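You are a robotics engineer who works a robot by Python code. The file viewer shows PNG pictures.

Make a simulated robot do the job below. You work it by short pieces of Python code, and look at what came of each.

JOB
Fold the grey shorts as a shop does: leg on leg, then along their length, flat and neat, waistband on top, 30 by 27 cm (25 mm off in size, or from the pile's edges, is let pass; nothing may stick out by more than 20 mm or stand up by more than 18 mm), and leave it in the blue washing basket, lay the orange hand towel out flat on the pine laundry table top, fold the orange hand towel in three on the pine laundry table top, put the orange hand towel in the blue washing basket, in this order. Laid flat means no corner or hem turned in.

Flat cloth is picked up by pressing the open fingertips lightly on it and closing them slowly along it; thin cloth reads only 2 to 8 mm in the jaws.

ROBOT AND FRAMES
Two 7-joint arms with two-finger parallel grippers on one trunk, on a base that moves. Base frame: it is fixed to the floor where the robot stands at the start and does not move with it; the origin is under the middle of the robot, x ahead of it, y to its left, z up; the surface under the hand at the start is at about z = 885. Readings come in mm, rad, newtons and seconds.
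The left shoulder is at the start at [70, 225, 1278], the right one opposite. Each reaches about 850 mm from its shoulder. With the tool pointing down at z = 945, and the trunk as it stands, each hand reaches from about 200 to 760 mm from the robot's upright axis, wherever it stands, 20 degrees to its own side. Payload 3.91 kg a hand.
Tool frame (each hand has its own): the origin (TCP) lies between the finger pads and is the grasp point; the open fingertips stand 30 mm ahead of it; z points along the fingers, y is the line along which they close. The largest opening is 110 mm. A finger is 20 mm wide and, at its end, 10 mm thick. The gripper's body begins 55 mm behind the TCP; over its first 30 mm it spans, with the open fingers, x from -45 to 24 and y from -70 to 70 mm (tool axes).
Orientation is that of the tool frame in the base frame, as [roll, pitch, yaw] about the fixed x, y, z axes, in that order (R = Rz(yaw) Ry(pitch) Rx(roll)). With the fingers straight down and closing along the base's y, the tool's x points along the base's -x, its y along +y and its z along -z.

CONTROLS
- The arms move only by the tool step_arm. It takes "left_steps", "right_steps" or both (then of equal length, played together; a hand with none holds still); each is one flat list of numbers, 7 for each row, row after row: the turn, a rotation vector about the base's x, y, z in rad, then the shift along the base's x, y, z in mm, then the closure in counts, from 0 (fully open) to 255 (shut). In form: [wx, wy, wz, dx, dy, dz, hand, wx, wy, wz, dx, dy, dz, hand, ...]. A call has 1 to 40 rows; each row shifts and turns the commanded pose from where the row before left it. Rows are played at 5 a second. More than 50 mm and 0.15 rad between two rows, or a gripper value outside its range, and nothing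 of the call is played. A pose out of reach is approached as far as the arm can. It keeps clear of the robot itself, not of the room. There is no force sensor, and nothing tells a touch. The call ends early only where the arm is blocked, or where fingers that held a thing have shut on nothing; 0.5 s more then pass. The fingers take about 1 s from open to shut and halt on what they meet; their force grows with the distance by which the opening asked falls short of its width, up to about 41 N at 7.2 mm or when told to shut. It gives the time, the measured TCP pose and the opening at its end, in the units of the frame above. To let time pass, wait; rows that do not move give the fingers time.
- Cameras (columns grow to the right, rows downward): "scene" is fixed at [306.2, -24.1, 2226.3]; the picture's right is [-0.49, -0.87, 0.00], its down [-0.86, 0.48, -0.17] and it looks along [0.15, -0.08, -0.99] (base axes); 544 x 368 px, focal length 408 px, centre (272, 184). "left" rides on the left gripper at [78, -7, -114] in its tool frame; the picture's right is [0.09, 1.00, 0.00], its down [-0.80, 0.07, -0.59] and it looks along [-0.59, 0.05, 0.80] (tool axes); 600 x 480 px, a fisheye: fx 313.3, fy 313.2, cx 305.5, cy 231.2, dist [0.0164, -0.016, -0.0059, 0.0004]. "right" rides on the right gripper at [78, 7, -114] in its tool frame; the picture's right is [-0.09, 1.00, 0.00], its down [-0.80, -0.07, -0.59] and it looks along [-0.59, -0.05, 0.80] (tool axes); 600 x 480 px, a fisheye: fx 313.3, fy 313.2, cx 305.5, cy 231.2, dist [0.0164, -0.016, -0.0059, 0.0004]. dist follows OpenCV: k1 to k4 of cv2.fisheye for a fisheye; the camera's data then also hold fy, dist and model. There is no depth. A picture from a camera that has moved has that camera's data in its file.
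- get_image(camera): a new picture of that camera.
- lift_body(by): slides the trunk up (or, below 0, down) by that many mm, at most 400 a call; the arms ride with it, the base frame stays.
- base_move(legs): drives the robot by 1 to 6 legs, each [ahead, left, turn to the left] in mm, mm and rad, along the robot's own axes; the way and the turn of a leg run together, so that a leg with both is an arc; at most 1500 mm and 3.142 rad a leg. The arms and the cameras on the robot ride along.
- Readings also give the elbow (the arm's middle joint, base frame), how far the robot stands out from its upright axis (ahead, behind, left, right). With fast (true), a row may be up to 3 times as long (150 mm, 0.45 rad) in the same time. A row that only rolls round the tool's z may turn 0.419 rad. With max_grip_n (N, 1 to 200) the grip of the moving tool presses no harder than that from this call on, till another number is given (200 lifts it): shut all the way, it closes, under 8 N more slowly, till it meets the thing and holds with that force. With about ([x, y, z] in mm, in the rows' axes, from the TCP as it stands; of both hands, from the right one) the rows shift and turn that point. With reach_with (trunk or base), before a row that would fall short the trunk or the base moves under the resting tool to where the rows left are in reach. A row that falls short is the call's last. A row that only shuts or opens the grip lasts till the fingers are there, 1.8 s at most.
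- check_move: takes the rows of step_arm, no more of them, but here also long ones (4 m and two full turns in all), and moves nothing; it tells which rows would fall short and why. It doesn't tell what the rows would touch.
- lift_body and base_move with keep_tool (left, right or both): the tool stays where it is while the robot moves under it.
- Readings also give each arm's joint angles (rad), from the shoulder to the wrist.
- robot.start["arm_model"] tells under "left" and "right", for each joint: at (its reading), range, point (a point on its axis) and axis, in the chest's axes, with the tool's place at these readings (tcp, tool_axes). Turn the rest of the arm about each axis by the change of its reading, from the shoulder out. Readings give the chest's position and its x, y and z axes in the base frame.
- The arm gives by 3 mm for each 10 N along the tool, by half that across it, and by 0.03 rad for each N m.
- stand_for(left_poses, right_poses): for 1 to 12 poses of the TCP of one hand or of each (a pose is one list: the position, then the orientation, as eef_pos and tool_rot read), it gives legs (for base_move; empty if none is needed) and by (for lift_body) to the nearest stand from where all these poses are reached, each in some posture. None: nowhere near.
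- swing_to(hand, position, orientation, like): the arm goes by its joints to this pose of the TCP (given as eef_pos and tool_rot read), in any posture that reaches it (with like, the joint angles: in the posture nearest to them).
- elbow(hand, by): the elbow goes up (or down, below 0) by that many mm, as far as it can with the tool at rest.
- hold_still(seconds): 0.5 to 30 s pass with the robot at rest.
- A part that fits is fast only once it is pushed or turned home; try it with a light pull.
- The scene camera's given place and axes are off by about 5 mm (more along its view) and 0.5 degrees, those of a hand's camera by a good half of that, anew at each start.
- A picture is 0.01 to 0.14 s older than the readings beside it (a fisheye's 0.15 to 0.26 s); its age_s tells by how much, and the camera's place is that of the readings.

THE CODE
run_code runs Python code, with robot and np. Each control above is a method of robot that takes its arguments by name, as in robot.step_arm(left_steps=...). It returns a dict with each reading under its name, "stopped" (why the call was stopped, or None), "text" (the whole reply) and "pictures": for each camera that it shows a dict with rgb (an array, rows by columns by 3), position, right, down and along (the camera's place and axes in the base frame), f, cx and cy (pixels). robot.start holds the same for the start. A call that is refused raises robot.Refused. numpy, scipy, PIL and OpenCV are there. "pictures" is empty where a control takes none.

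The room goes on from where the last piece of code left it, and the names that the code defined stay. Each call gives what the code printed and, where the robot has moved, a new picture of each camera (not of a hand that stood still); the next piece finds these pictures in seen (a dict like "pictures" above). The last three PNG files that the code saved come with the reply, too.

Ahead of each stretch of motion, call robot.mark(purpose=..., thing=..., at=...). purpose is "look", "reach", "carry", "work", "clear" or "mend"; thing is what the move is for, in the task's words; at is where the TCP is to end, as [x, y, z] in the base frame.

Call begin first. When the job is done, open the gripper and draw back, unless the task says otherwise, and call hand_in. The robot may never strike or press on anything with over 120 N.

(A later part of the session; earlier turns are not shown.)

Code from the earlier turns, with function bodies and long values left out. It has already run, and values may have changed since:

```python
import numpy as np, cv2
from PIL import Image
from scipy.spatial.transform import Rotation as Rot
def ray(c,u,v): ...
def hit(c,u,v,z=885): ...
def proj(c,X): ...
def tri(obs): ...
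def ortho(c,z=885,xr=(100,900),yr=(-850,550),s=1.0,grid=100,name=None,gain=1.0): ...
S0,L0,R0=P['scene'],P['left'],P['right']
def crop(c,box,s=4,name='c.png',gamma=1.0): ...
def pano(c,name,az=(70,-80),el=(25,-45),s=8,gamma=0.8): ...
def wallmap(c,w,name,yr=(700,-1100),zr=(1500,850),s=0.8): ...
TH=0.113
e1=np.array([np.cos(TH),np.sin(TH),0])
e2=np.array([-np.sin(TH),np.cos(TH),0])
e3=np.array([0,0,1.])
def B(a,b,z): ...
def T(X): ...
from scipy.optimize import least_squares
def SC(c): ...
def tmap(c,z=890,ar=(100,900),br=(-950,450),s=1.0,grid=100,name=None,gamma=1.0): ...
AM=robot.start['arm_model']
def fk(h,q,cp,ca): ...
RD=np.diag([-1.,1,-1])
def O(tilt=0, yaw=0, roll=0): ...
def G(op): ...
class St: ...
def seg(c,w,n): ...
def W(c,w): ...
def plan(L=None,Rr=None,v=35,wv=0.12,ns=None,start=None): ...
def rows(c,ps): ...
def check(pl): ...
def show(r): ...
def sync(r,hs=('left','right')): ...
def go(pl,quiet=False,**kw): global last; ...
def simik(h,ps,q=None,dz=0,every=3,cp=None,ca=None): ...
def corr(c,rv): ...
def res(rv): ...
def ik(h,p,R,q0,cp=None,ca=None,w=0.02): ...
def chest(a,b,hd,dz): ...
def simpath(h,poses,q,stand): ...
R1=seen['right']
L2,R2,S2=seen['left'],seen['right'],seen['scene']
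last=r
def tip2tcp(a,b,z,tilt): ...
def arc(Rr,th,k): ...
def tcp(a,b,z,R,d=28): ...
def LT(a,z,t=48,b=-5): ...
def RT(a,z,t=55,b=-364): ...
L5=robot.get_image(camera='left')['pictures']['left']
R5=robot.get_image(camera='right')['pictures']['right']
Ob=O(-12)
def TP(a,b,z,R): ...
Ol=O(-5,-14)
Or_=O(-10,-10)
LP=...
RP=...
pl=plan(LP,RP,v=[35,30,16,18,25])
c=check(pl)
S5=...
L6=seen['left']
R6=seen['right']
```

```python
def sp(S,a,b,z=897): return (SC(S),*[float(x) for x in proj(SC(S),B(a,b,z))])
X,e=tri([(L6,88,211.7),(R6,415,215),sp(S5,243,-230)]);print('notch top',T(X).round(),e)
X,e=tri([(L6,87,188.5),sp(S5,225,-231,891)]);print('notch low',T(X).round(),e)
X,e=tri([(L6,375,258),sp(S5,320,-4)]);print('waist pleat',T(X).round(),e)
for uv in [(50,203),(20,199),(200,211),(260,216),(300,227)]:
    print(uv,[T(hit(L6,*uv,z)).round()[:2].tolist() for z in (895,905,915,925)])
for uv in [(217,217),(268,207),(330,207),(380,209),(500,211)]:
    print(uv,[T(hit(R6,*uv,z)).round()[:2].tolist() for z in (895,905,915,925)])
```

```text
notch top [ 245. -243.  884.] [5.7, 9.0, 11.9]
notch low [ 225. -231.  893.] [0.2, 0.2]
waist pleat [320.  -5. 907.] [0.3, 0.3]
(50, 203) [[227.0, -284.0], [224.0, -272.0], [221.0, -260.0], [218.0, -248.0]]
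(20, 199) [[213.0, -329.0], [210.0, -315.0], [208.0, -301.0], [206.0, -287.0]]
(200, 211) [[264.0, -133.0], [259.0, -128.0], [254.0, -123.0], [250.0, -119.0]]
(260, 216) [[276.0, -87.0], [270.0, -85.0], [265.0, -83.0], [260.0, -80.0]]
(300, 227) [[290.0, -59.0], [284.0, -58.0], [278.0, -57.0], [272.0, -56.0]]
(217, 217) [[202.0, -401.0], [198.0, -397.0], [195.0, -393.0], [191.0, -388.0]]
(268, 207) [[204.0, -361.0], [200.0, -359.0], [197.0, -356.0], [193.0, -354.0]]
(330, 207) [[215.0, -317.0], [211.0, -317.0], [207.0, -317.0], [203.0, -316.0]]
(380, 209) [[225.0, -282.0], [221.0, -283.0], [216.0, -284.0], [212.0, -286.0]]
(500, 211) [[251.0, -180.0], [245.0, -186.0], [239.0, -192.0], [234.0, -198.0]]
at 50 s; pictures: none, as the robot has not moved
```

```python
def sidemap(c,a,name=None,br=(300,-1200),zr=(1750,1100),s=1.0):
    Y,Z=np.meshgrid(np.arange(br[0],br[1],-1/s),np.arange(zr[0],zr[1],-1/s))
    X=a*e1+Y[...,None]*e2+Z[...,None]*e3
    u,v=proj(c,X)
    im=cv2.remap(c['rgb'],u.astype(np.float32),v.astype(np.float32),cv2.INTER_CUBIC)
    im=(255*(im/255.)**0.7).astype(np.uint8)
    for z in range(zr[1],zr[0],50):
        r=int((zr[0]-z)*s);cv2.line(im,(0,r),(25,r),(255,255,0),1);cv2.line(im,(im.shape[1]-25,r),(im.shape[1],r),(255,255,0),1);cv2.putText(im,str(z),(26,r+4),0,0.45,(0,255,255),1)
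    for y in range(br[1],br[0],100):
        q=int((br[0]-y)*s);cv2.line(im,(q,0),(q,15),(255,255,0),1);cv2.putText(im,str(y),(q+2,26),0,0.45,(0,255,255),1)
    return im
ims=[sidemap(c,530,zr=(1450,1150)) for c in (L0,L5,R5,R1)]
Image.fromarray(np.vstack(ims)).save('m.png')
for c in (L0,L5,R5,R1): print(T(c['position']).round())
```

```text
[ 420.  117. 1322.]
[ 166.  -13. 1067.]
[  79. -372. 1065.]
[ 287. -333. 1124.]
at 50 s; pictures: m.png
```

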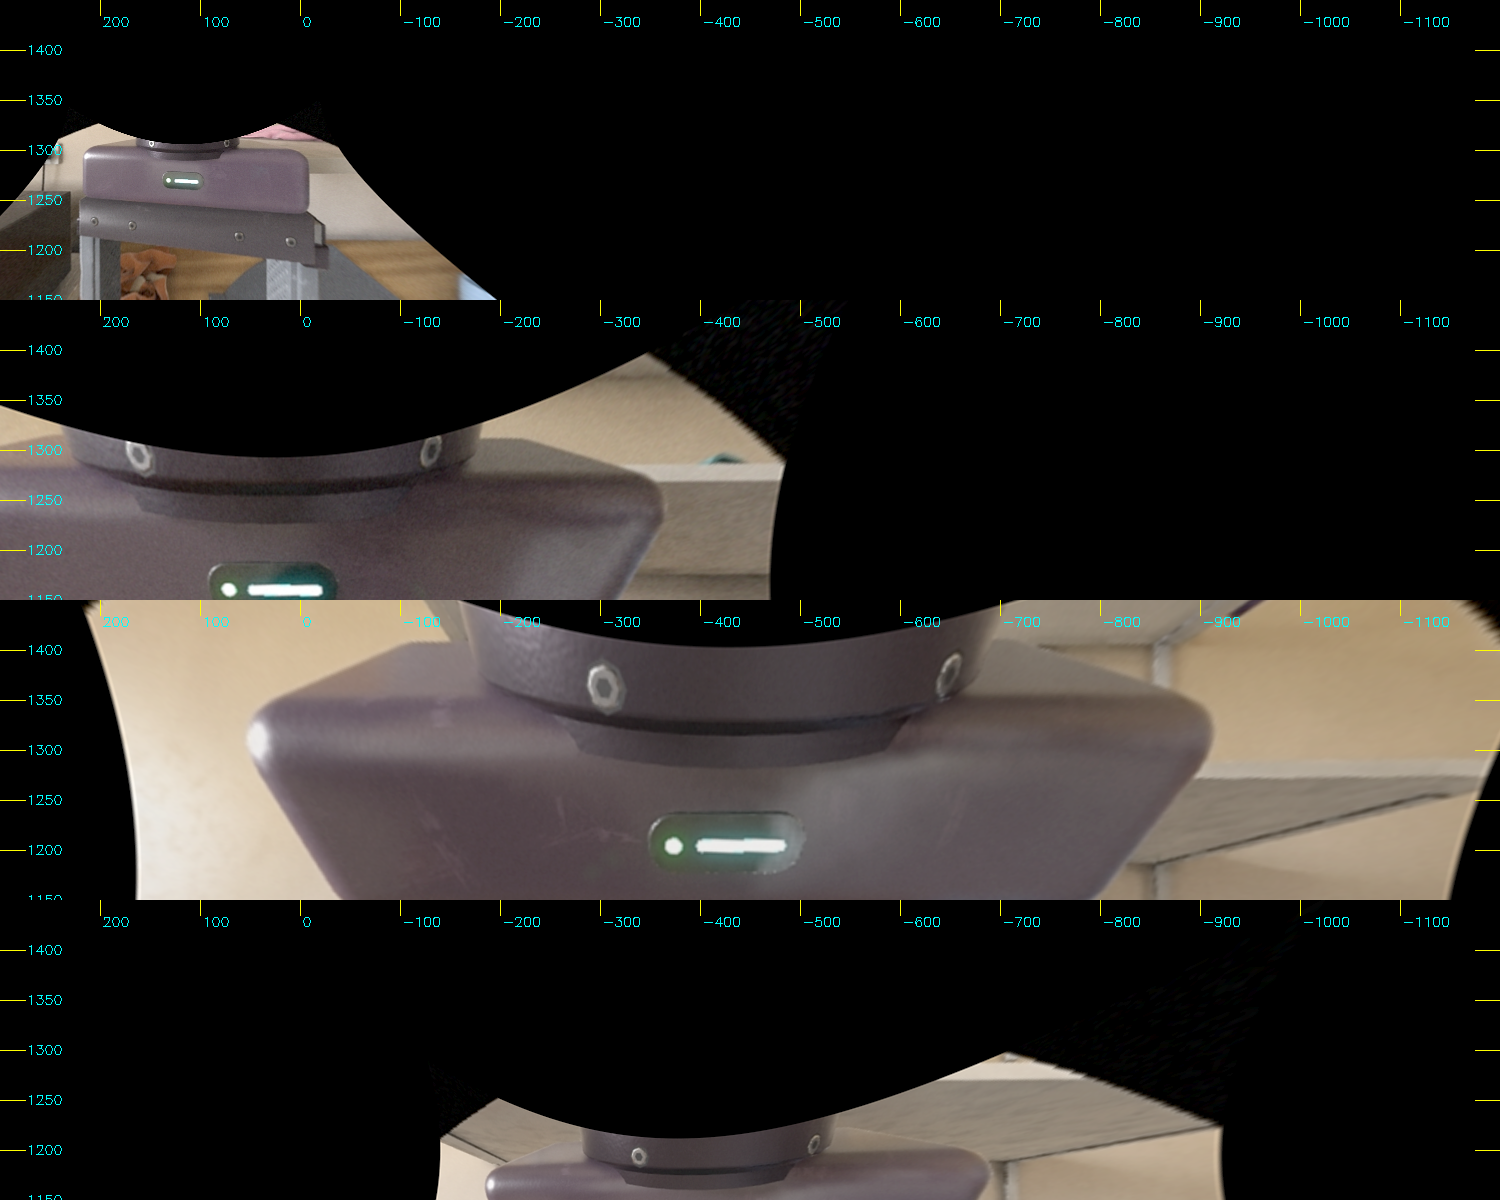

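```python
BF=-172
def pair(ca,cb,z,psi,lam,sep=194,tl=0):
    # z: fingertip height; returns left,right waypoints (TCP)
    R=Rot.from_euler('z',TH+np.radians(psi))*Rot.from_euler('x',np.radians(lam))*Rot.from_euler('y',-np.radians(tl))*Rot.from_matrix(RD)
    d=np.array([np.cos(np.radians(psi)),np.sin(np.radians(psi))])*sep/2
    return (TP(ca-d[0],cb-d[1],z,R),R,None),(TP(ca+d[0],cb+d[1],z,R),R,None)
def pp(lst,**kw):
    w=[pair(*x,**kw) for x in lst]; return [x[0] for x in w],[x[1] for x in w]
LA=[(TP(262,-110,960,O(0,-5)),O(0,-5),95),(TP(276,BF,935,O()),O(),84),(TP(276,BF,895,O()),O(),84)]
RA=[(TP(400,-290,960,O()),O(),95),(TP(470,BF,935,O()),O(),84),(TP(470,BF,895,O()),O(),84)]
for lift in ([(373,BF,1050,0,0),(373,BF,1150,0,0),(373,BF,1245,0,0)],[(373,BF,1050,0,0),(373,BF,1140,-10,0),(373,-190,1245,-50,0)]):
    l,r_=pp(lift); pl=plan(LA+l,RA+r_,v=45,wv=0.14); print(len(pl['left'])); check(pl)
```

```text
20
left hand would fall short: row 15, 16, 17, 18, 19, 20 (row 15: joint 6 at its end (1 is at the shoulder); short by 34.0 mm and 0.0 rad; another posture of the arm reaches the last pose; with reach_with the robot looks for a place from which the rows are in reach)
22
left hand would fall short: row 15, 16, 17, 18, 19, 20, 21, 22 (row 15: joint 6 at its end (1 is at the shoulder); short by 31.0 mm and 0.052 rad; another posture of the arm reaches the last pose; with reach_with the robot looks for a place from which the rows are in reach)
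right hand would fall short: row 18, 19, 20, 21, 22 (row 18: joint 5, 7 at its end (1 is at the shoulder); short by 15.0 mm and 0.087 rad; another posture of the arm reaches the last pose; with reach_with the robot looks for a place from which the rows are in reach)
at 50 s; pictures: scene
```

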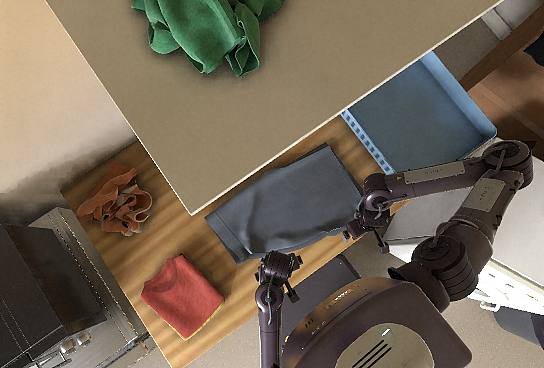

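```python
def ik2(h,p,R,q0,cp,ca,w=0.03,wl=0.25,m=0.35):
    rg=np.array(AM[h]['range']); q0=np.clip(q0,rg[:,0]+.011,rg[:,1]-.011)
    def f(q):
        p_,R_,_,_=fk(h,q,cp,ca); d=np.minimum(q-rg[:,0],rg[:,1]-q)
        return np.r_[(p_-p)/20,15*(R*Rot.from_matrix(R_).inv()).as_rotvec(),w*(q-q0)*3,wl*np.maximum(0,m-d)]
    s=least_squares(f,q0,bounds=(rg[:,0]+.01,rg[:,1]-.01),max_nfev=40); return s.x,np.linalg.norm(s.fun[:6])*20
def simfull(h,wps,q,flip=False,n=3,pr=True):
    prev=None;rg=np.array(AM[h]['range']);worst=0
    for (p,R,stand) in wps:
        if flip: R=R*Rot.from_euler('z',np.pi)
        t=dict(p=B(*p),R=R,g=0)
        sg=[(t,stand)] if prev is None else [(x,tuple(np.array(prev[1])+(np.array(stand)-prev[1])*(i+1)/n)) for i,x in enumerate(seg(prev[0],t,n))]
        for x,s_ in sg:
            cp,ca=chest(*s_); q,e=ik2(h,x['p'],x['R'],q,cp,ca); worst=max(worst,e)
        _,_,P_,_=fk(h,q,cp,ca); prev=(t,np.array(stand))
        if pr: print(h,np.round(p),'err',round(e,1),'marg',np.minimum(q-rg[:,0],rg[:,1]-q).min().round(2),'elb',T(P_[3]).round(),'j5',T(P_[4]).round(),q.round(2))
    return q,worst
st1=(-5,-85,1.6,155);st2=(-20,-255,-38,155)
seq=[((373,BF,888,0,0),st1),((373,BF,1050,0,0),st1),((373,BF,1150,0,0),st1),((373,BF,1245,-15,0),st1),((373,-190,1245,-45,0),st1),((218,-560,1245,-85,0),st2),((430,-719,1245,-90,30),st2),((520,-719,1140,-90,45),st2),((390,-719,1020,-90,35),st2),((260,-719,912,-90,20),st2)]
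Lw=[(pair(*x)[0][0],pair(*x)[0][1],s_) for x,s_ in seq];Rw=[(pair(*x)[1][0],pair(*x)[1][1],s_) for x,s_ in seq]
simfull('left',Lw,np.array([1.3,0.3,-2.0,1.9,-0.9,-0.6,2.8]));print()
simfull('right',Rw,np.array(last['right_joint angles']));print()
simfull('right',Rw,np.array(last['right_joint angles'])-[0,0,0,0,0,0,3.14],flip=True)
```

```text
left [ 276. -172.  918.] err 0.1 marg 0.07 elb [ 292.  111. 1245.] j5 [ 319. -163. 1169.] [ 0.9  -0.06 -1.75  1.36 -1.29 -0.62  2.93]
left [ 276. -172. 1080.] err 68.4 marg 0.01 elb [ 336.  140. 1317.] j5 [ 352. -145. 1307.] [ 1.17  0.03 -1.59  1.63 -1.46 -0.32  2.99]
left [ 276. -172. 1180.] err 101.0 marg 0.01 elb [ 359.  123. 1440.] j5 [ 362. -162. 1424.] [ 1.6  -0.02 -1.63  1.63 -1.46  0.16  2.99]
left [ 279. -147. 1275.] err 54.3 marg 0.01 elb [ 332.  140. 1559.] j5 [ 299. -143. 1537.] [ 2.    0.03 -1.58  1.84 -1.46  0.49  2.99]
left [ 304. -121. 1275.] err 0.0 marg 0.26 elb [ 296.  164. 1616.] j5 [ 269. -107. 1529.] [ 2.23  0.11 -1.75  2.04 -1.16  0.54  2.74]
left [ 210. -463. 1275.] err 0.0 marg 0.28 elb [ 379. -235. 1621.] j5 [ 191. -429. 1529.] [ 2.26  0.18 -1.78  2.11 -1.14  0.55  2.72]
left [ 415. -622. 1271.] err 0.1 marg 0.1 elb [ 293. -345. 1593.] j5 [ 263. -607. 1482.] [ 2.21 -0.3  -2.27  1.26 -1.22  0.42  2.09]
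left [ 499. -622. 1161.] err 0.0 marg 0.13 elb [ 337. -369. 1478.] j5 [ 320. -627. 1356.] [ 1.77 -0.27 -2.28  1.   -1.31 -0.16  1.97]
left [ 373. -622. 1045.] err 0.1 marg 0.01 elb [ 307. -388. 1402.] j5 [ 236. -631. 1269.] [ 1.49 -0.39 -2.18  0.94 -1.34 -0.26  2.08]
left [ 250. -622.  940.] err 0.1 marg 0.01 elb [ 267. -361. 1279.] j5 [ 220. -627. 1185.] [ 0.96 -0.39 -1.6   0.66 -1.26 -0.84  1.66]

right [ 470. -172.  918.] err 0.0 marg 0.27 elb [ 314. -394. 1279.] j5 [ 491. -194. 1176.] [ 0.99  0.38 -1.52  1.2  -1.2  -0.42  2.33]
right [ 470. -172. 1080.] err 0.0 marg 0.23 elb [ 352. -415. 1438.] j5 [ 469. -171. 1345.] [ 1.61  0.46 -1.92  1.64 -1.24  0.02  2.77]
right [ 470. -172. 1180.] err 0.0 marg 0.12 elb [ 336. -414. 1528.] j5 [ 450. -167. 1442.] [ 1.95  0.45 -2.03  1.76 -1.23  0.28  2.88]
right [ 467. -197. 1275.] err 10.7 marg 0.01 elb [ 311. -440. 1556.] j5 [ 447. -190. 1534.] [ 2.07  0.55 -1.89  1.74 -1.46  0.43  2.99]
right [ 442. -259. 1275.] err 99.1 marg 0.01 elb [ 278. -476. 1572.] j5 [ 490. -287. 1540.] [ 2.22  0.67 -2.15  1.62 -1.46  0.62  2.99]
right [ 226. -657. 1275.] err 109.6 marg 0.01 elb [ -25. -726. 1578.] j5 [ 258. -714. 1541.] [ 2.2   0.58 -2.16  1.55 -1.46  0.68  2.99]
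right [ 415. -816. 1271.] err 0.0 marg 0.06 elb [  13. -752. 1431.] j5 [ 282. -821. 1500.] [ 1.54  0.57 -1.25  1.08 -1.31 -0.07  2.94]
right [ 499. -816. 1161.] err 0.0 marg 0.41 elb [  42. -721. 1340.] j5 [ 308. -826. 1344.] [ 1.2   0.41 -1.05  0.87 -0.87 -0.16  2.6 ]
right [ 373. -816. 1045.] err 0.0 marg 0.38 elb [ -52. -739. 1299.] j5 [ 216. -829. 1256.] [ 0.94  0.69 -1.08  1.18 -0.85 -0.2   2.63]
right [ 250. -816.  940.] err 0.0 marg 0.4 elb [ -99. -737. 1286.] j5 [ 152. -831. 1184.] [ 0.8   0.81 -1.17  1.21 -0.88 -0.23  2.6 ]

right [ 470. -172.  918.] err 0.0 marg 0.27 elb [ 314. -394. 1279.] j5 [ 491. -195. 1176.] [ 0.99  0.38 -1.52  1.2  -1.2  -0.42 -0.82]
right [ 470. -172. 1080.] err 0.0 marg 0.27 elb [ 353. -411. 1449.] j5 [ 467. -171. 1345.] [ 1.65  0.44 -1.98  1.64 -1.19  0.05 -0.35]
right [ 470. -172. 1180.] err 0.0 marg 0.33 elb [ 331. -406. 1547.] j5 [ 446. -166. 1441.] [ 2.02  0.42 -2.12  1.77 -1.14  0.33 -0.23]
right [ 467. -197. 1275.] err 0.0 marg 0.33 elb [ 283. -417. 1616.] j5 [ 427. -187. 1528.] [ 2.33  0.45 -2.21  1.84 -1.14  0.58  0.01]
right [ 442. -259. 1275.] err 0.0 marg 0.28 elb [ 250. -471. 1611.] j5 [ 405. -246. 1529.] [ 2.42  0.65 -2.28  1.99 -1.19  0.54  0.45]
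right [ 226. -657. 1275.] err 0.0 marg 0.31 elb [ -55. -708. 1616.] j5 [ 204. -624. 1529.] [ 2.4   0.59 -2.26  1.98 -1.16  0.55  0.51]
right [ 415. -816. 1271.] err 0.0 marg 0.36 elb [   3. -734. 1542.] j5 [ 279. -786. 1491.] [ 2.03  0.54 -2.21  1.26 -0.75  0.42  0.26]
right [ 499. -816. 1161.] err 0.0 marg 0.43 elb [  52. -732. 1447.] j5 [ 310. -797. 1344.] [ 1.65  0.42 -2.14  1.01 -0.33  0.26  0.23]
right [ 373. -816. 1045.] err 0.0 marg 0.34 elb [ -11. -761. 1422.] j5 [ 220. -806. 1260.] [ 1.57  0.65 -2.23  1.28 -0.32  0.14  0.12]
right [ 250. -816.  940.] err 0.0 marg 0.34 elb [ -44. -766. 1385.] j5 [ 159. -810. 1189.] [ 1.41  0.75 -2.23  1.3  -0.45  0.09 -0.02]
at 50 s; pictures: none, as the robot has not moved
```

```python
FL=Rot.from_euler('z',np.pi)
def pair(ca,cb,z,psi,lam,sep=192,tl=10):
    R=Rot.from_euler('z',TH+np.radians(psi))*Rot.from_euler('x',np.radians(lam))*Rot.from_euler('y',-np.radians(tl))*Rot.from_matrix(RD)*FL
    d=np.array([np.cos(np.radians(psi)),np.sin(np.radians(psi))])*sep/2
    return (TP(ca-d[0],cb-d[1],z,R),R,None),(TP(ca+d[0],cb+d[1],z,R),R,None)
for st2 in [(-20,-255,-45,155),(-10,-255,-40,100)]:
    seq=[((373,BF,888,0,0),st1),((373,BF,1040,0,0),st1),((350,BF,1110,0,0),st1),((345,BF,1180,-10,0),st1),((345,-190,1245,-40,0),st1),((160,-570,1245,-86,0),st2),((430,-719,1245,-90,30),st2),((520,-719,1140,-90,45),st2),((390,-719,1020,-90,35),st2),((260,-719,912,-90,20),st2)]
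    Lw=[(pair(*x)[0][0],pair(*x)[0][1],s_) for x,s_ in seq];Rw=[(pair(*x)[1][0],pair(*x)[1][1],s_) for x,s_ in seq]
    simfull('left',Lw,np.array([1.3,0.1,-2.0,1.5,-1.1,-0.4,0.]));print()
    simfull('right',Rw,np.array([1.2,0.4,-1.8,1.2,-1.,-0.3,-0.7]));print()
tmap(S2,z=300,ar=(-450,300),br=(-750,350),s=1.3,name='m.png',gamma=0.7)
```

```text
left [ 272. -172.  918.] err 0.0 marg 0.24 elb [ 314.   85. 1285.] j5 [ 271. -174. 1172.] [ 1.07 -0.16 -2.03  1.46 -1.16 -0.62  0.05]
left [ 272. -172. 1070.] err 0.0 marg 0.15 elb [ 347.   59. 1445.] j5 [ 239. -179. 1331.] [ 1.64 -0.25 -1.96  1.86 -1.24 -0.2   0.49]
left [ 249. -172. 1140.] err 0.0 marg 0.13 elb [ 328.   50. 1530.] j5 [ 201. -171. 1400.] [ 1.93 -0.27 -1.85  2.02 -1.19  0.03  0.67]
left [ 245. -154. 1210.] err 0.0 marg 0.27 elb [ 306.   90. 1596.] j5 [ 189. -136. 1467.] [ 2.16 -0.13 -1.72  2.17 -1.13  0.21  0.55]
left [ 267. -125. 1275.] err 0.0 marg 0.26 elb [ 292.  176. 1619.] j5 [ 212.  -82. 1526.] [ 2.24  0.16 -1.65  2.26 -1.12  0.35 -0.1 ]
left [ 153. -469. 1275.] err 0.0 marg 0.21 elb [ 387. -276. 1617.] j5 [ 145. -399. 1527.] [ 2.24  0.22 -1.65  2.31 -1.13  0.35 -0.11]
left [ 415. -618. 1271.] err 0.0 marg 0.32 elb [ 348. -320. 1619.] j5 [ 277. -564. 1489.] [ 2.27  0.02 -2.24  1.62 -1.13  0.17 -0.91]
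left [ 499. -618. 1161.] err 0.0 marg 0.27 elb [ 390. -353. 1514.] j5 [ 331. -585. 1359.] [ 1.89  0.03 -2.3   1.43 -1.19 -0.34 -1.02]
left [ 373. -618. 1044.] err 0.0 marg 0.26 elb [ 360. -392. 1435.] j5 [ 242. -592. 1268.] [ 1.62 -0.13 -2.24  1.37 -1.2  -0.39 -0.84]
left [ 250. -618.  940.] err 0.0 marg 0.23 elb [ 334. -386. 1326.] j5 [ 194. -594. 1190.] [ 1.22 -0.17 -2.03  1.16 -1.13 -0.55 -1.  ]

right [ 464. -172.  918.] err 0.0 marg 0.51 elb [ 327. -411. 1314.] j5 [ 445. -191. 1176.] [ 1.15  0.44 -1.84  1.43 -0.95 -0.45 -0.63]
right [ 464. -172. 1070.] err 0.0 marg 0.28 elb [ 345. -431. 1427.] j5 [ 435. -177. 1331.] [ 1.57  0.51 -1.92  1.78 -1.18 -0.23 -0.3 ]
right [ 441. -172. 1140.] err 0.0 marg 0.32 elb [ 335. -428. 1511.] j5 [ 398. -172. 1401.] [ 1.89  0.5  -2.06  1.98 -1.14 -0.04 -0.1 ]
right [ 434. -188. 1210.] err 0.0 marg 0.33 elb [ 303. -432. 1578.] j5 [ 376. -179. 1467.] [ 2.17  0.51 -2.13  2.07 -1.14  0.18  0.12]
right [ 415. -248. 1275.] err 0.0 marg 0.29 elb [ 241. -457. 1631.] j5 [ 351. -216. 1525.] [ 2.49  0.59 -2.26  2.17 -1.18  0.41  0.56]
right [ 166. -661. 1275.] err 0.0 marg 0.32 elb [-102. -681. 1638.] j5 [ 144. -592. 1524.] [ 2.48  0.52 -2.25  2.14 -1.14  0.43  0.6 ]
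right [ 415. -810. 1271.] err 0.0 marg 0.35 elb [   6. -704. 1552.] j5 [ 281. -745. 1487.] [ 2.03  0.3  -2.22  1.23 -0.73  0.29  0.36]
right [ 499. -810. 1161.] err 0.0 marg 0.37 elb [  56. -700. 1450.] j5 [ 314. -757. 1343.] [ 1.66  0.18 -2.2   0.94 -0.35  0.1   0.33]
right [ 373. -810. 1044.] err 0.0 marg 0.34 elb [ -10. -739. 1421.] j5 [ 224. -769. 1259.] [ 1.57  0.43 -2.23  1.25 -0.36 -0.07  0.19]
right [ 250. -810.  940.] err 0.0 marg 0.34 elb [ -48. -748. 1379.] j5 [ 161. -774. 1186.] [ 1.41  0.55 -2.23  1.29 -0.48 -0.13  0.04]

left [ 272. -172.  918.] err 0.0 marg 0.24 elb [ 314.   85. 1285.] j5 [ 271. -174. 1172.] [ 1.07 -0.16 -2.03  1.46 -1.16 -0.62  0.05]
left [ 272. -172. 1070.] err 0.0 marg 0.15 elb [ 347.   59. 1445.] j5 [ 239. -179. 1331.] [ 1.64 -0.25 -1.96  1.86 -1.24 -0.2   0.49]
left [ 249. -172. 1140.] err 0.0 marg 0.13 elb [ 328.   50. 1530.] j5 [ 201. -171. 1400.] [ 1.93 -0.27 -1.85  2.02 -1.19  0.03  0.67]
left [ 245. -154. 1210.] err 0.0 marg 0.27 elb [ 306.   90. 1596.] j5 [ 189. -136. 1467.] [ 2.16 -0.13 -1.72  2.17 -1.13  0.21  0.55]
left [ 267. -125. 1275.] err 0.0 marg 0.26 elb [ 292.  176. 1619.] j5 [ 212.  -82. 1526.] [ 2.24  0.16 -1.65  2.26 -1.12  0.35 -0.1 ]
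left [ 153. -469. 1275.] err 0.0 marg 0.31 elb [ 371. -235. 1591.] j5 [ 141. -388. 1519.] [ 2.36  0.18 -1.55  2.2  -1.12  0.54 -0.17]
left [ 415. -618. 1271.] err 0.0 marg 0.3 elb [ 321. -298. 1587.] j5 [ 270. -559. 1481.] [ 2.39 -0.1  -2.2   1.52 -1.12  0.33 -0.97]
left [ 499. -618. 1161.] err 0.0 marg 0.28 elb [ 369. -336. 1497.] j5 [ 323. -579. 1354.] [ 2.02 -0.1  -2.28  1.41 -1.18 -0.19 -1.04]
left [ 373. -618. 1044.] err 0.0 marg 0.16 elb [ 351. -376. 1422.] j5 [ 235. -585. 1266.] [ 1.76 -0.24 -2.2   1.4  -1.23 -0.26 -0.83]
left [ 250. -618.  940.] err 0.0 marg 0.12 elb [ 335. -381. 1311.] j5 [ 186. -592. 1190.] [ 1.36 -0.28 -2.02  1.23 -1.22 -0.44 -0.91]

right [ 464. -172.  918.] err 0.0 marg 0.51 elb [ 327. -411. 1314.] j5 [ 445. -191. 1176.] [ 1.15  0.44 -1.84  1.43 -0.95 -0.45 -0.63]
right [ 464. -172. 1070.] err 0.0 marg 0.28 elb [ 345. -431. 1427.] j5 [ 435. -177. 1331.] [ 1.57  0.51 -1.92  1.78 -1.18 -0.23 -0.3 ]
right [ 441. -172. 1140.] err 0.0 marg 0.32 elb [ 335. -428. 1511.] j5 [ 398. -172. 1401.] [ 1.89  0.5  -2.06  1.98 -1.14 -0.04 -0.1 ]
right [ 434. -188. 1210.] err 0.0 marg 0.33 elb [ 303. -432. 1578.] j5 [ 376. -179. 1467.] [ 2.17  0.51 -2.13  2.07 -1.14  0.18  0.12]
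right [ 415. -248. 1275.] err 0.0 marg 0.29 elb [ 241. -457. 1631.] j5 [ 351. -216. 1525.] [ 2.49  0.59 -2.26  2.17 -1.18  0.41  0.56]
right [ 166. -661. 1275.] err 0.0 marg 0.21 elb [-119. -678. 1596.] j5 [ 140. -584. 1518.] [ 2.69  0.65 -2.29  2.21 -1.25  0.57  0.56]
right [ 415. -810. 1271.] err 0.0 marg 0.35 elb [  -0. -714. 1525.] j5 [ 281. -743. 1486.] [ 2.17  0.47 -2.22  1.35 -0.83  0.31  0.36]
right [ 499. -810. 1161.] err 0.0 marg 0.37 elb [  47. -726. 1439.] j5 [ 314. -760. 1344.] [ 1.83  0.39 -2.19  1.19 -0.42  0.05  0.36]
right [ 373. -810. 1044.] err 0.0 marg 0.34 elb [ -22. -761. 1404.] j5 [ 224. -772. 1260.] [ 1.72  0.66 -2.23  1.49 -0.45 -0.11  0.21]
right [ 250. -810.  940.] err 0.0 marg 0.34 elb [ -64. -770. 1363.] j5 [ 161. -778. 1186.] [ 1.55  0.8  -2.23  1.55 -0.56 -0.19  0.05]
at 50 s; pictures: m.png
```

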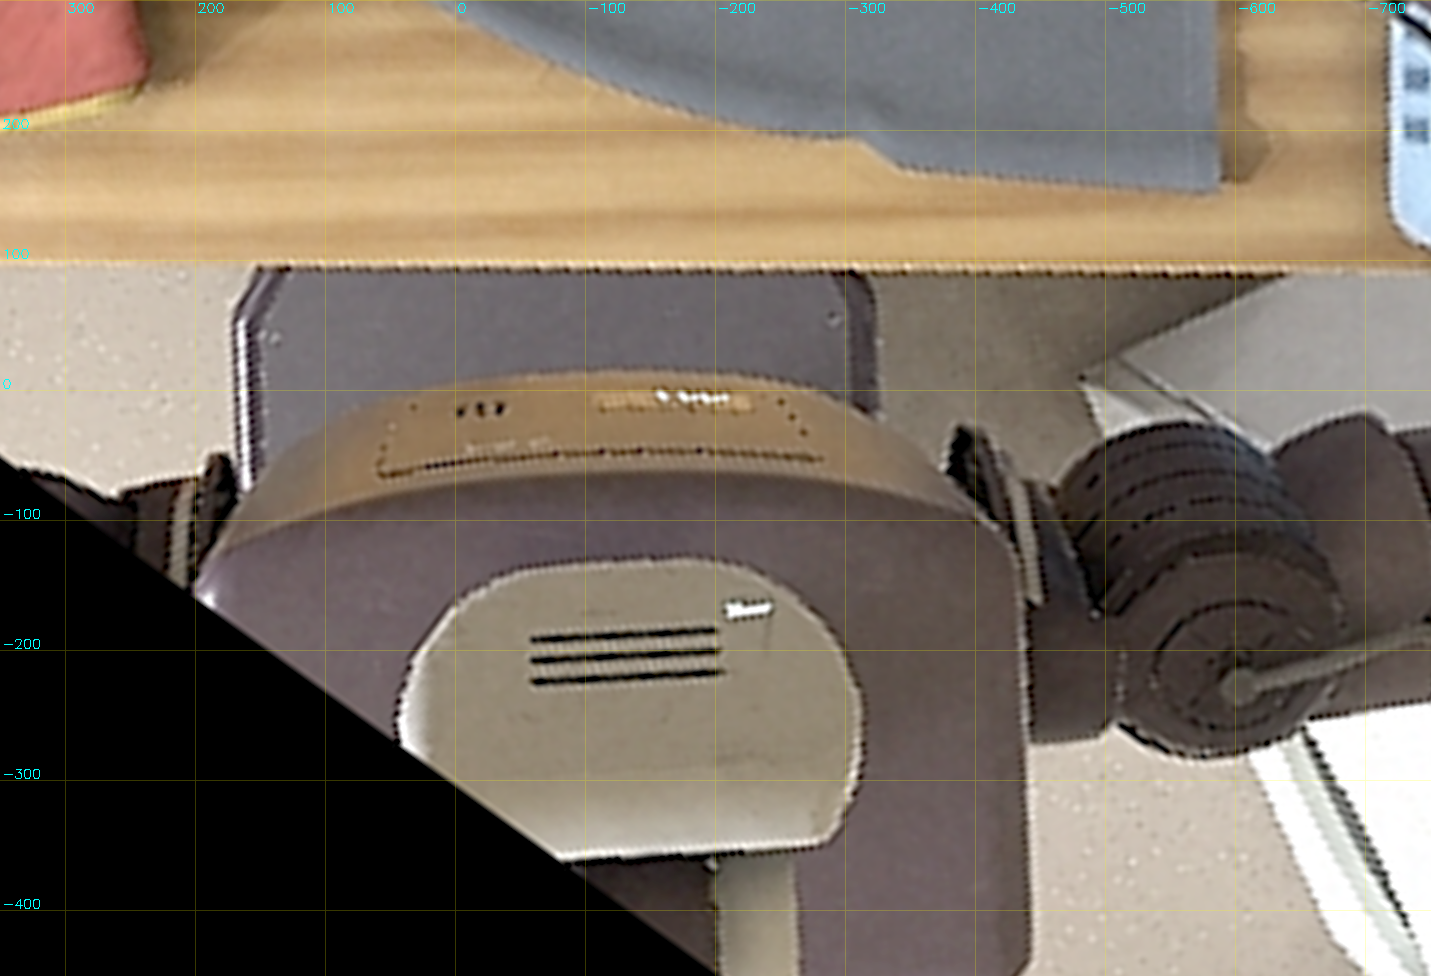

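```python
st1=(-5,-85,1.6,40);st2=(-25,-255,-42,40)
seq=[((373,BF,888,0,0),st1),((373,BF,1040,0,0),st1),((350,BF,1110,0,0),st1),((350,BF,1180,-10,5),st1),((370,-190,1235,-40,20),st1),((208,-580,1235,-84,20),st2),((430,-719,1235,-90,35),st2),((520,-719,1140,-90,45),st2),((390,-719,1020,-90,35),st2),((260,-719,912,-90,20),st2)]
Lw=[(pair(*x)[0][0],pair(*x)[0][1],s_) for x,s_ in seq];Rw=[(pair(*x)[1][0],pair(*x)[1][1],s_) for x,s_ in seq]
simfull('left',Lw,np.array([1.3,0.1,-2.0,1.5,-1.1,-0.4,0.]));print()
simfull('right',Rw,np.array([1.2,0.4,-1.8,1.2,-1.,-0.3,-0.7]));print()
def simswing(h,p,R,like):
    q0=np.array(last[h+'_joint angles']);q,e=ik2(h,B(*p),R,np.array(like),last['chest position'],last['chest axes']);print(h,q.round(2),round(e,1))
    for f in np.linspace(0,1,7):
        p_,R_,P_,A=fk(h,q0+(q-q0)*f,last['chest position'],last['chest axes']); print('    tcp',T(p_).round(),'cam',T(p_+R_@[88,0,-114]).round(),'j5',T(P_[4]).round(),'elb',T(P_[3]).round())
    return q
l,r_=pair(373,BF,1040,0,0)
ql=simswing('left',l[0],l[1],[1.5,-0.1,-2.0,1.8,-1.1,-0.3,0.4]);qr=simswing('right',r_[0],r_[1],[1.4,0.5,-1.9,1.7,-1.1,-0.3,-0.4])
```

```text
left [ 272. -172.  918.] err 0.0 marg 0.17 elb [ 347.   64. 1285.] j5 [ 248. -182. 1179.] [ 1.48 -0.23 -1.99  1.78 -1.26 -0.32  0.41]
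left [ 272. -172. 1070.] err 0.0 marg 0.2 elb [ 318.   71. 1453.] j5 [ 216. -165. 1328.] [ 2.07 -0.2  -1.79  2.02 -1.17  0.16  0.62]
left [ 249. -172. 1140.] err 0.0 marg 0.26 elb [ 279.   85. 1514.] j5 [ 182. -154. 1391.] [ 2.3  -0.15 -1.65  2.09 -1.13  0.39  0.7 ]
left [ 250. -157. 1209.] err 0.0 marg 0.34 elb [ 231.  111. 1562.] j5 [ 168. -143. 1449.] [ 2.53 -0.05 -1.6   2.07 -1.12  0.65  0.46]
left [ 286. -133. 1263.] err 0.0 marg 0.22 elb [ 176.  117. 1593.] j5 [ 158. -144. 1478.] [ 2.74 -0.03 -1.65  2.03 -1.2   0.74 -0.24]
left [ 187. -480. 1263.] err 0.0 marg 0.24 elb [ 269. -216. 1592.] j5 [  84. -402. 1479.] [ 2.73  0.07 -1.7   2.1  -1.2   0.7  -0.3 ]
left [ 413. -618. 1259.] err 0.0 marg 0.3 elb [ 286. -292. 1550.] j5 [ 248. -558. 1453.] [ 2.51 -0.1  -2.25  1.53 -1.14  0.38 -1.  ]
left [ 499. -618. 1161.] err 0.0 marg 0.26 elb [ 351. -321. 1477.] j5 [ 318. -574. 1349.] [ 2.17 -0.03 -2.3   1.46 -1.18 -0.07 -1.08]
left [ 373. -618. 1044.] err 0.0 marg 0.22 elb [ 335. -368. 1423.] j5 [ 228. -578. 1262.] [ 1.98 -0.18 -2.22  1.53 -1.2  -0.11 -0.79]
left [ 250. -618.  940.] err 0.0 marg 0.16 elb [ 332. -392. 1327.] j5 [ 171. -584. 1189.] [ 1.63 -0.24 -2.09  1.43 -1.19 -0.23 -0.74]

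right [ 464. -172.  918.] err 0.0 marg 0.29 elb [ 341. -431. 1274.] j5 [ 441. -181. 1178.] [ 1.42  0.52 -1.85  1.71 -1.17 -0.33 -0.38]
right [ 464. -172. 1070.] err 0.0 marg 0.31 elb [ 325. -426. 1427.] j5 [ 411. -171. 1329.] [ 2.01  0.49 -2.06  1.93 -1.16  0.1  -0.14]
right [ 441. -172. 1140.] err 0.0 marg 0.33 elb [ 288. -426. 1489.] j5 [ 373. -171. 1393.] [ 2.28  0.49 -2.1   2.04 -1.13  0.31 -0.05]
right [ 439. -190. 1209.] err 0.0 marg 0.34 elb [ 240. -453. 1519.] j5 [ 357. -200. 1455.] [ 2.49  0.58 -2.13  2.06 -1.13  0.48  0.07]
right [ 433. -256. 1263.] err 0.0 marg 0.26 elb [ 172. -532. 1490.] j5 [ 315. -285. 1492.] [ 2.69  0.92 -2.16  2.2  -1.21  0.43  0.46]
right [ 207. -671. 1263.] err 0.0 marg 0.32 elb [-172. -696. 1508.] j5 [ 101. -611. 1492.] [ 2.64  0.79 -2.14  2.13 -1.15  0.42  0.53]
right [ 413. -810. 1259.] err 0.0 marg 0.37 elb [ -22. -702. 1479.] j5 [ 260. -741. 1460.] [ 2.22  0.41 -2.2   1.29 -0.79  0.36  0.38]
right [ 499. -810. 1161.] err 0.0 marg 0.39 elb [  39. -707. 1405.] j5 [ 313. -753. 1340.] [ 1.91  0.28 -2.18  1.09 -0.49  0.17  0.4 ]
right [ 373. -810. 1044.] err 0.0 marg 0.34 elb [ -35. -749. 1379.] j5 [ 224. -765. 1258.] [ 1.85  0.57 -2.23  1.47 -0.53 -0.02  0.29]
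right [ 250. -810.  940.] err 0.0 marg 0.34 elb [ -81. -766. 1337.] j5 [ 161. -773. 1186.] [ 1.7   0.75 -2.23  1.6  -0.68 -0.13  0.13]

left [ 1.65 -0.25 -1.97  1.85 -1.22 -0.19  0.49] 0.0
    tcp [235. -48. 982.] cam [ 159.  -30. 1103.] j5 [ 205.    7. 1161.] elb [ -28.  171. 1146.]
    tcp [ 320. -179. 1072.] cam [ 222.  -97. 1139.] j5 [ 248.  -53. 1221.] elb [  68.  151. 1133.]
    tcp [ 316. -291. 1169.] cam [ 254. -162. 1185.] j5 [ 259. -105. 1281.] elb [ 162.  131. 1152.]
    tcp [ 248. -356. 1211.] cam [ 257. -212. 1217.] j5 [ 247. -145. 1325.] elb [ 244.  112. 1201.]
    tcp [ 185. -355. 1177.] cam [ 253. -235. 1218.] j5 [ 227. -171. 1344.] elb [ 306.   94. 1273.]
    tcp [ 189. -287. 1105.] cam [ 275. -221. 1200.] j5 [ 220. -183. 1341.] elb [ 340.   76. 1359.]
    tcp [ 272. -172. 1070.] cam [ 339. -172. 1197.] j5 [ 238. -179. 1331.] elb [ 344.   58. 1450.]
right [ 1.59  0.51 -1.95  1.78 -1.16 -0.22 -0.29] 0.0
    tcp [ 181. -328.  981.] cam [ 114. -316. 1108.] j5 [ 252. -360. 1226.] elb [ 133. -589. 1350.]
    tcp [ 226. -291.  977.] cam [ 159. -333. 1098.] j5 [ 287. -335. 1224.] elb [ 169. -572. 1332.]
    tcp [ 272. -258.  981.] cam [ 228. -340. 1091.] j5 [ 322. -305. 1231.] elb [ 210. -551. 1326.]
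    tcp [ 318. -228.  992.] cam [ 315. -329. 1095.] j5 [ 356. -274. 1246.] elb [ 252. -525. 1335.]
    tcp [ 366. -204. 1010.] cam [ 404. -294. 1115.] j5 [ 386. -241. 1269.] elb [ 291. -496. 1356.]
    tcp [ 414. -185. 1035.] cam [ 480. -238. 1152.] j5 [ 412. -208. 1297.] elb [ 323. -463. 1390.]
    tcp [ 464. -172. 1070.] cam [ 531. -172. 1197.] j5 [ 434. -177. 1331.] elb [ 345. -429. 1433.]
at 50 s; pictures: none, as the robot has not moved
```

```python
l0,r0=pair(373,BF,1040,0,0);l1,r1=pair(373,BF,890,0,0)
LA=[((285,-60,1040),O(0,-95),100),(l0[0],l0[1],86)]
RA=[((350,-330,1040),O(0,85),100),(r0[0],r0[1],86)]
l,r_=pp([(373,BF,890,0,0),(373,BF,1040,0,0),(350,BF,1110,0,0),(350,BF,1180,-10,5),(370,-190,1235,-40,20)])
pl=plan(LA+l,RA+r_,v=50,wv=0.149);print(len(pl['left']));check(pl)
```

```text
38
left hand would fall short: row 3, 4, 5, 6, 7, 8, 9, 10, 11, 12, 13, 14, 15, 16, 17, 18, 19, 20, 21, 22, 23, 24, 31, 32, 33, 34, 35, 36, 37, 38 (row 3: the arm would meet the robot's body; short by 7.0 mm and 0.122 rad; the last pose is in reach with the trunk moved by -100.0 mm; with reach_with the robot looks for a place from which the rows are in reach)
at 50 s; pictures: scene
```

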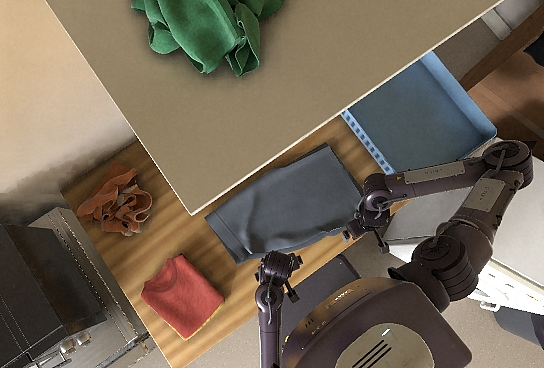

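```python
robot.mark(purpose='reach',thing='grey shorts',at=list(B(272,BF,918)))
r=robot.elbow(hand='left',by=130);last=r;show(r);sync(r,('left',))
pl=plan(LA+l,RA+r_,v=50,wv=0.149);print(len(pl['left']));check(pl)
```

```text
left T [237.6 -47.7 980.3] err [ 0.1 -1.1  0.4] rot err 0.008 open 110.0 elbow [ -42.  106. 1152.] q [-0.412, -0.089, -0.403, 1.995, -0.965, -1.852, 1.04]
right T [ 184.3 -327.9  980.1] err [1.2 0.  0.6] rot err 0.006 open 110.0 elbow [ 137. -587. 1350.] q [0.543, 1.3, -1.381, 2.281, -1.154, -0.548, 2.595]
t 51.6 stopped None chest [8.3, -85.0, 1432.6]
38
left hand would fall short: row 3, 4, 5, 6, 7, 8, 9, 10, 11, 12, 13, 14, 15, 16, 17, 18, 19, 20, 21, 22, 23, 24, 30, 31, 32, 33, 34, 35, 36, 37, 38 (row 3: the arm would meet the robot's body; short by 6.0 mm and 0.105 rad; the last pose is in reach with the trunk moved by -100.0 mm; with reach_with the robot looks for a place from which the rows are in reach)
at 52 s; pictures: scene
```

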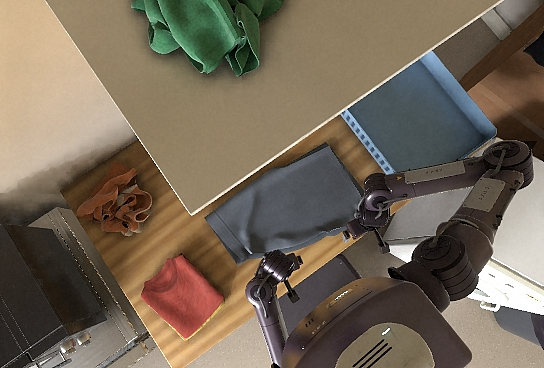

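```python
for p,yw,like in [((330,20,1060),-150,[1.3,0.4,-1.8,2.1,-1.0,-0.6,0.3]),((330,20,1060),-150,[0.7,0.6,-1.4,2.2,-1.0,-1.1,0.]),((320,-40,1050),-150,[0.6,0.4,-1.3,2.1,-1.1,-1.1,0.])]:
    simswing('left',p,O(8*np.cos(np.radians(yw)),yw),like)
```

```text
left [ 1.64  0.44 -2.06  2.12 -1.2  -0.28  0.57] 0.0
    tcp [234. -47. 981.] cam [ 159.  -30. 1102.] j5 [ 228.   17. 1153.] elb [ -44.  105. 1152.]
    tcp [ 316. -150. 1065.] cam [ 220.  -71. 1138.] j5 [ 271.  -31. 1223.] elb [  52.  129. 1133.]
    tcp [ 317. -224. 1128.] cam [ 254. -100. 1167.] j5 [ 277.  -66. 1276.] elb [ 149.  155. 1147.]
    tcp [ 284. -246. 1134.] cam [ 275. -108. 1175.] j5 [ 271.  -81. 1301.] elb [ 234.  181. 1194.]
    tcp [ 268. -205. 1096.] cam [ 303.  -86. 1169.] j5 [ 273.  -74. 1306.] elb [ 297.  208. 1265.]
    tcp [ 290. -108. 1059.] cam [ 346.  -29. 1165.] j5 [ 292.  -45. 1308.] elb [ 331.  235. 1352.]
    tcp [ 330.   20. 1060.] cam [ 394.   57. 1184.] j5 [ 323.    3. 1322.] elb [ 332.  261. 1444.]
left [ 1.49  0.5  -1.91  2.1  -1.34 -0.35  0.52] 0.0
    tcp [234. -47. 981.] cam [ 159.  -30. 1102.] j5 [ 228.   17. 1153.] elb [ -44.  105. 1152.]
    tcp [ 313. -137. 1054.] cam [ 218.  -60. 1131.] j5 [ 270.  -23. 1215.] elb [  45.  133. 1133.]
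    tcp [ 321. -202. 1108.] cam [ 256.  -82. 1155.] j5 [ 282.  -53. 1264.] elb [ 135.  161. 1144.]
    tcp [ 298. -221. 1116.] cam [ 284.  -86. 1166.] j5 [ 282.  -66. 1291.] elb [ 215.  190. 1183.]
    tcp [ 286. -184. 1088.] cam [ 315.  -66. 1166.] j5 [ 287.  -60. 1301.] elb [ 278.  220. 1245.]
    tcp [ 301.  -97. 1059.] cam [ 353.  -18. 1167.] j5 [ 303.  -36. 1307.] elb [ 315.  249. 1323.]
    tcp [ 330.   20. 1060.] cam [ 394.   57. 1184.] j5 [ 329.    4. 1321.] elb [ 324.  277. 1406.]
left [ 1.45  0.27 -1.89  1.99 -1.37 -0.34  0.65] 0.0
    tcp [234. -47. 981.] cam [ 159.  -30. 1102.] j5 [ 228.   17. 1153.] elb [ -44.  105. 1152.]
    tcp [ 310. -149. 1056.] cam [ 216.  -72. 1133.] j5 [ 270.  -31. 1215.] elb [  43.  121. 1134.]
    tcp [ 315. -226. 1117.] cam [ 250. -105. 1160.] j5 [ 282.  -70. 1267.] elb [ 132.  139. 1142.]
    tcp [ 283. -259. 1131.] cam [ 270. -121. 1172.] j5 [ 278.  -94. 1297.] elb [ 213.  157. 1177.]
    tcp [ 261. -235. 1101.] cam [ 294. -112. 1168.] j5 [ 277. -101. 1307.] elb [ 279.  175. 1234.]
    tcp [ 275. -156. 1061.] cam [ 332.  -72. 1163.] j5 [ 289.  -89. 1307.] elb [ 325.  194. 1308.]
    tcp [ 320.  -40. 1050.] cam [ 384.   -3. 1174.] j5 [ 318.  -59. 1311.] elb [ 346.  213. 1392.]
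at 52 s; pictures: none, as the robot has not moved
```

```python
R=O(8*np.cos(np.radians(-150)),-150)
r=robot.swing_to(hand='left',position=[float(x) for x in B(330,20,1060)],orientation=[float(x) for x in R.as_euler('xyz')],like=[1.49,0.5,-1.91,2.1,-1.34,-0.35,0.52]);last=r;sync(r,('left',));show(r)
LA=[((310,-60,1065),O(-8,-165),100),(l0[0],l0[1],86)]
pl=plan(LA+l,RA+r_,v=50,wv=0.149);print(len(pl['left']));check(pl)
```

```text
left T [ 330.4   20.2 1060.3] err [0. 0. 0.] rot err 0.0 open 110.0 elbow [ 331.  272. 1420.] q [1.548, 0.473, -1.967, 2.128, -1.297, -0.332, 0.562]
right T [ 184.5 -327.6  980.4] err [1.4 0.3 0.9] rot err 0.006 open 110.0 elbow [ 136. -588. 1352.] q [0.539, 1.304, -1.382, 2.283, -1.145, -0.552, 2.59]
t 55.9 stopped None chest [9.9, -83.6, 1433.6]
38
left hand would fall short: row 34, 35, 36, 37, 38 (row 34: the arm would meet the robot's body; short by 33.0 mm and 0.087 rad; the last pose is in reach with the trunk moved by -100.0 mm; with reach_with the robot looks for a place from which the rows are in reach)
at 56 s; pictures: scene, left
```

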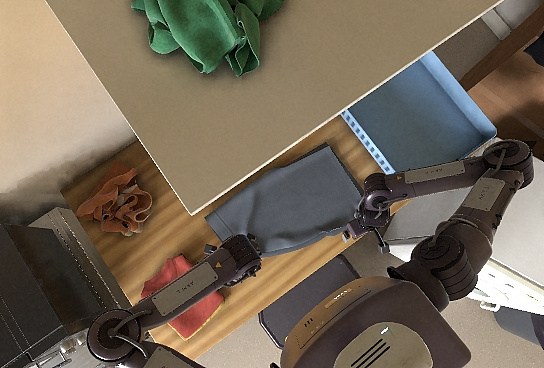

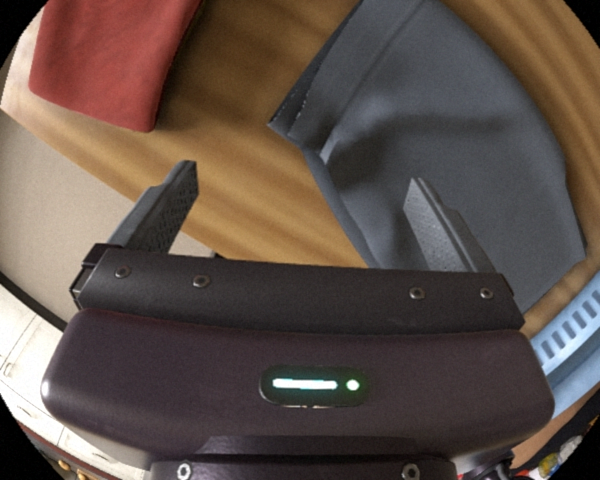

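```python
r=robot.base_move(legs=[[-66,-40,0]]);last=r;sync(r);print(r['robot x, y, heading'],T([*r['robot x, y, heading'][:2],0]))
l0,r0=pair(373,BF,1045,0,0)
LA=[((275,-80,1068),O(-8,-165),100),(l0[0],l0[1],86)]
RA=[((330,-330,1040),O(0,85),100),(r0[0],r0[1],86)]
pl=plan(LA+l,RA+r_,v=50,wv=0.149);print(len(pl['left']));c=check(pl)
pl=plan(LA,RA,v=50,wv=0.149);c=check(pl)
if 'every row' in c['text']:
    r=go(pl)
    r=robot.lift_body(by=-105);last=r;sync(r);show(r)
```

```text
[-53.1, -130.0, 0.145] [ -67.42010082 -123.18335929    0.        ]
39
every row is in reach
every row is in reach
left T [ 274.8 -169.8 1073.2] err [ 3.   2.2 -1.3] rot err 0.007 open 84.8 elbow [ 296.   86. 1444.] q [1.628, -0.024, -1.95, 1.868, -1.234, -0.223, 0.279]
right T [ 467.3 -171.  1075.1] err [3.5 1.  0.6] rot err 0.006 open 84.8 elbow [ 303. -417. 1432.] q [1.588, 0.326, -1.915, 1.485, -1.166, -0.119, -0.38]
t 63.3 stopped None chest [-46.0, -131.3, 1433.8]
left T [ 274.5 -169.4  969.2] err [0. 0. 0.] rot err 0.0 open 84.8 elbow [ 295.   85. 1341.] q [1.634, -0.024, -1.955, 1.868, -1.229, -0.22, 0.281]
right T [ 466.1 -170.6  970.8] err [0. 0. 0.] rot err 0.0 open 84.8 elbow [ 303. -415. 1332.] q [1.602, 0.321, -1.936, 1.489, -1.15, -0.106, -0.368]
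t 65.1 stopped None chest [-47.1, -131.4, 1329.5]
at 65 s; pictures: scene, right, left
```

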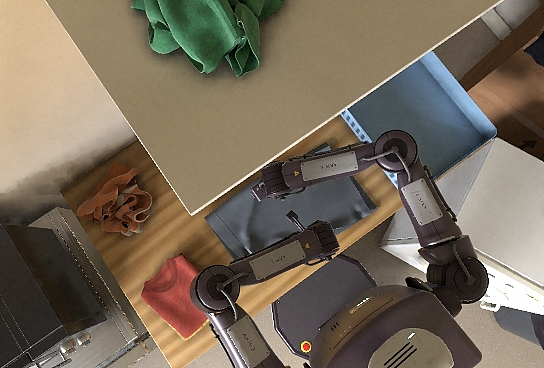

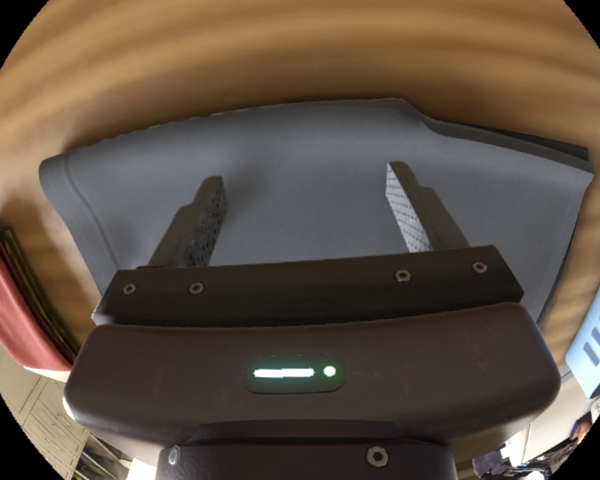

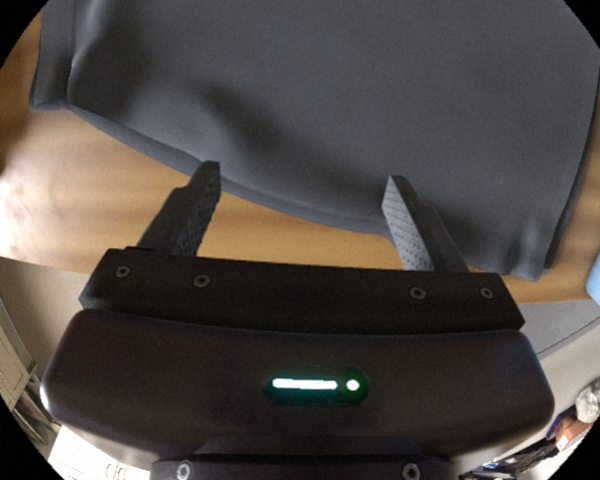

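```python
L7=seen['left'];R7=seen['right']
a=tmap(L7,z=892,ar=(150,420),br=(-480,110),s=2.4,grid=50,gamma=.7);b=tmap(R7,z=894,ar=(380,560),br=(-480,110),s=2.4,grid=50,gamma=.7)
Image.fromarray(np.vstack([b,a])).save('m.png')
l,r_=pp([(373,BF,890,0,0),(373,BF,1040,0,0),(350,BF,1110,0,0),(350,BF,1180,-10,5),(350,-190,1235,-42,20)])
pl=plan(l,r_,v=40);print(len(pl['left']));c=check(pl)
```

```text
16
every row is in reach
at 65 s; pictures: scene, m.png
```

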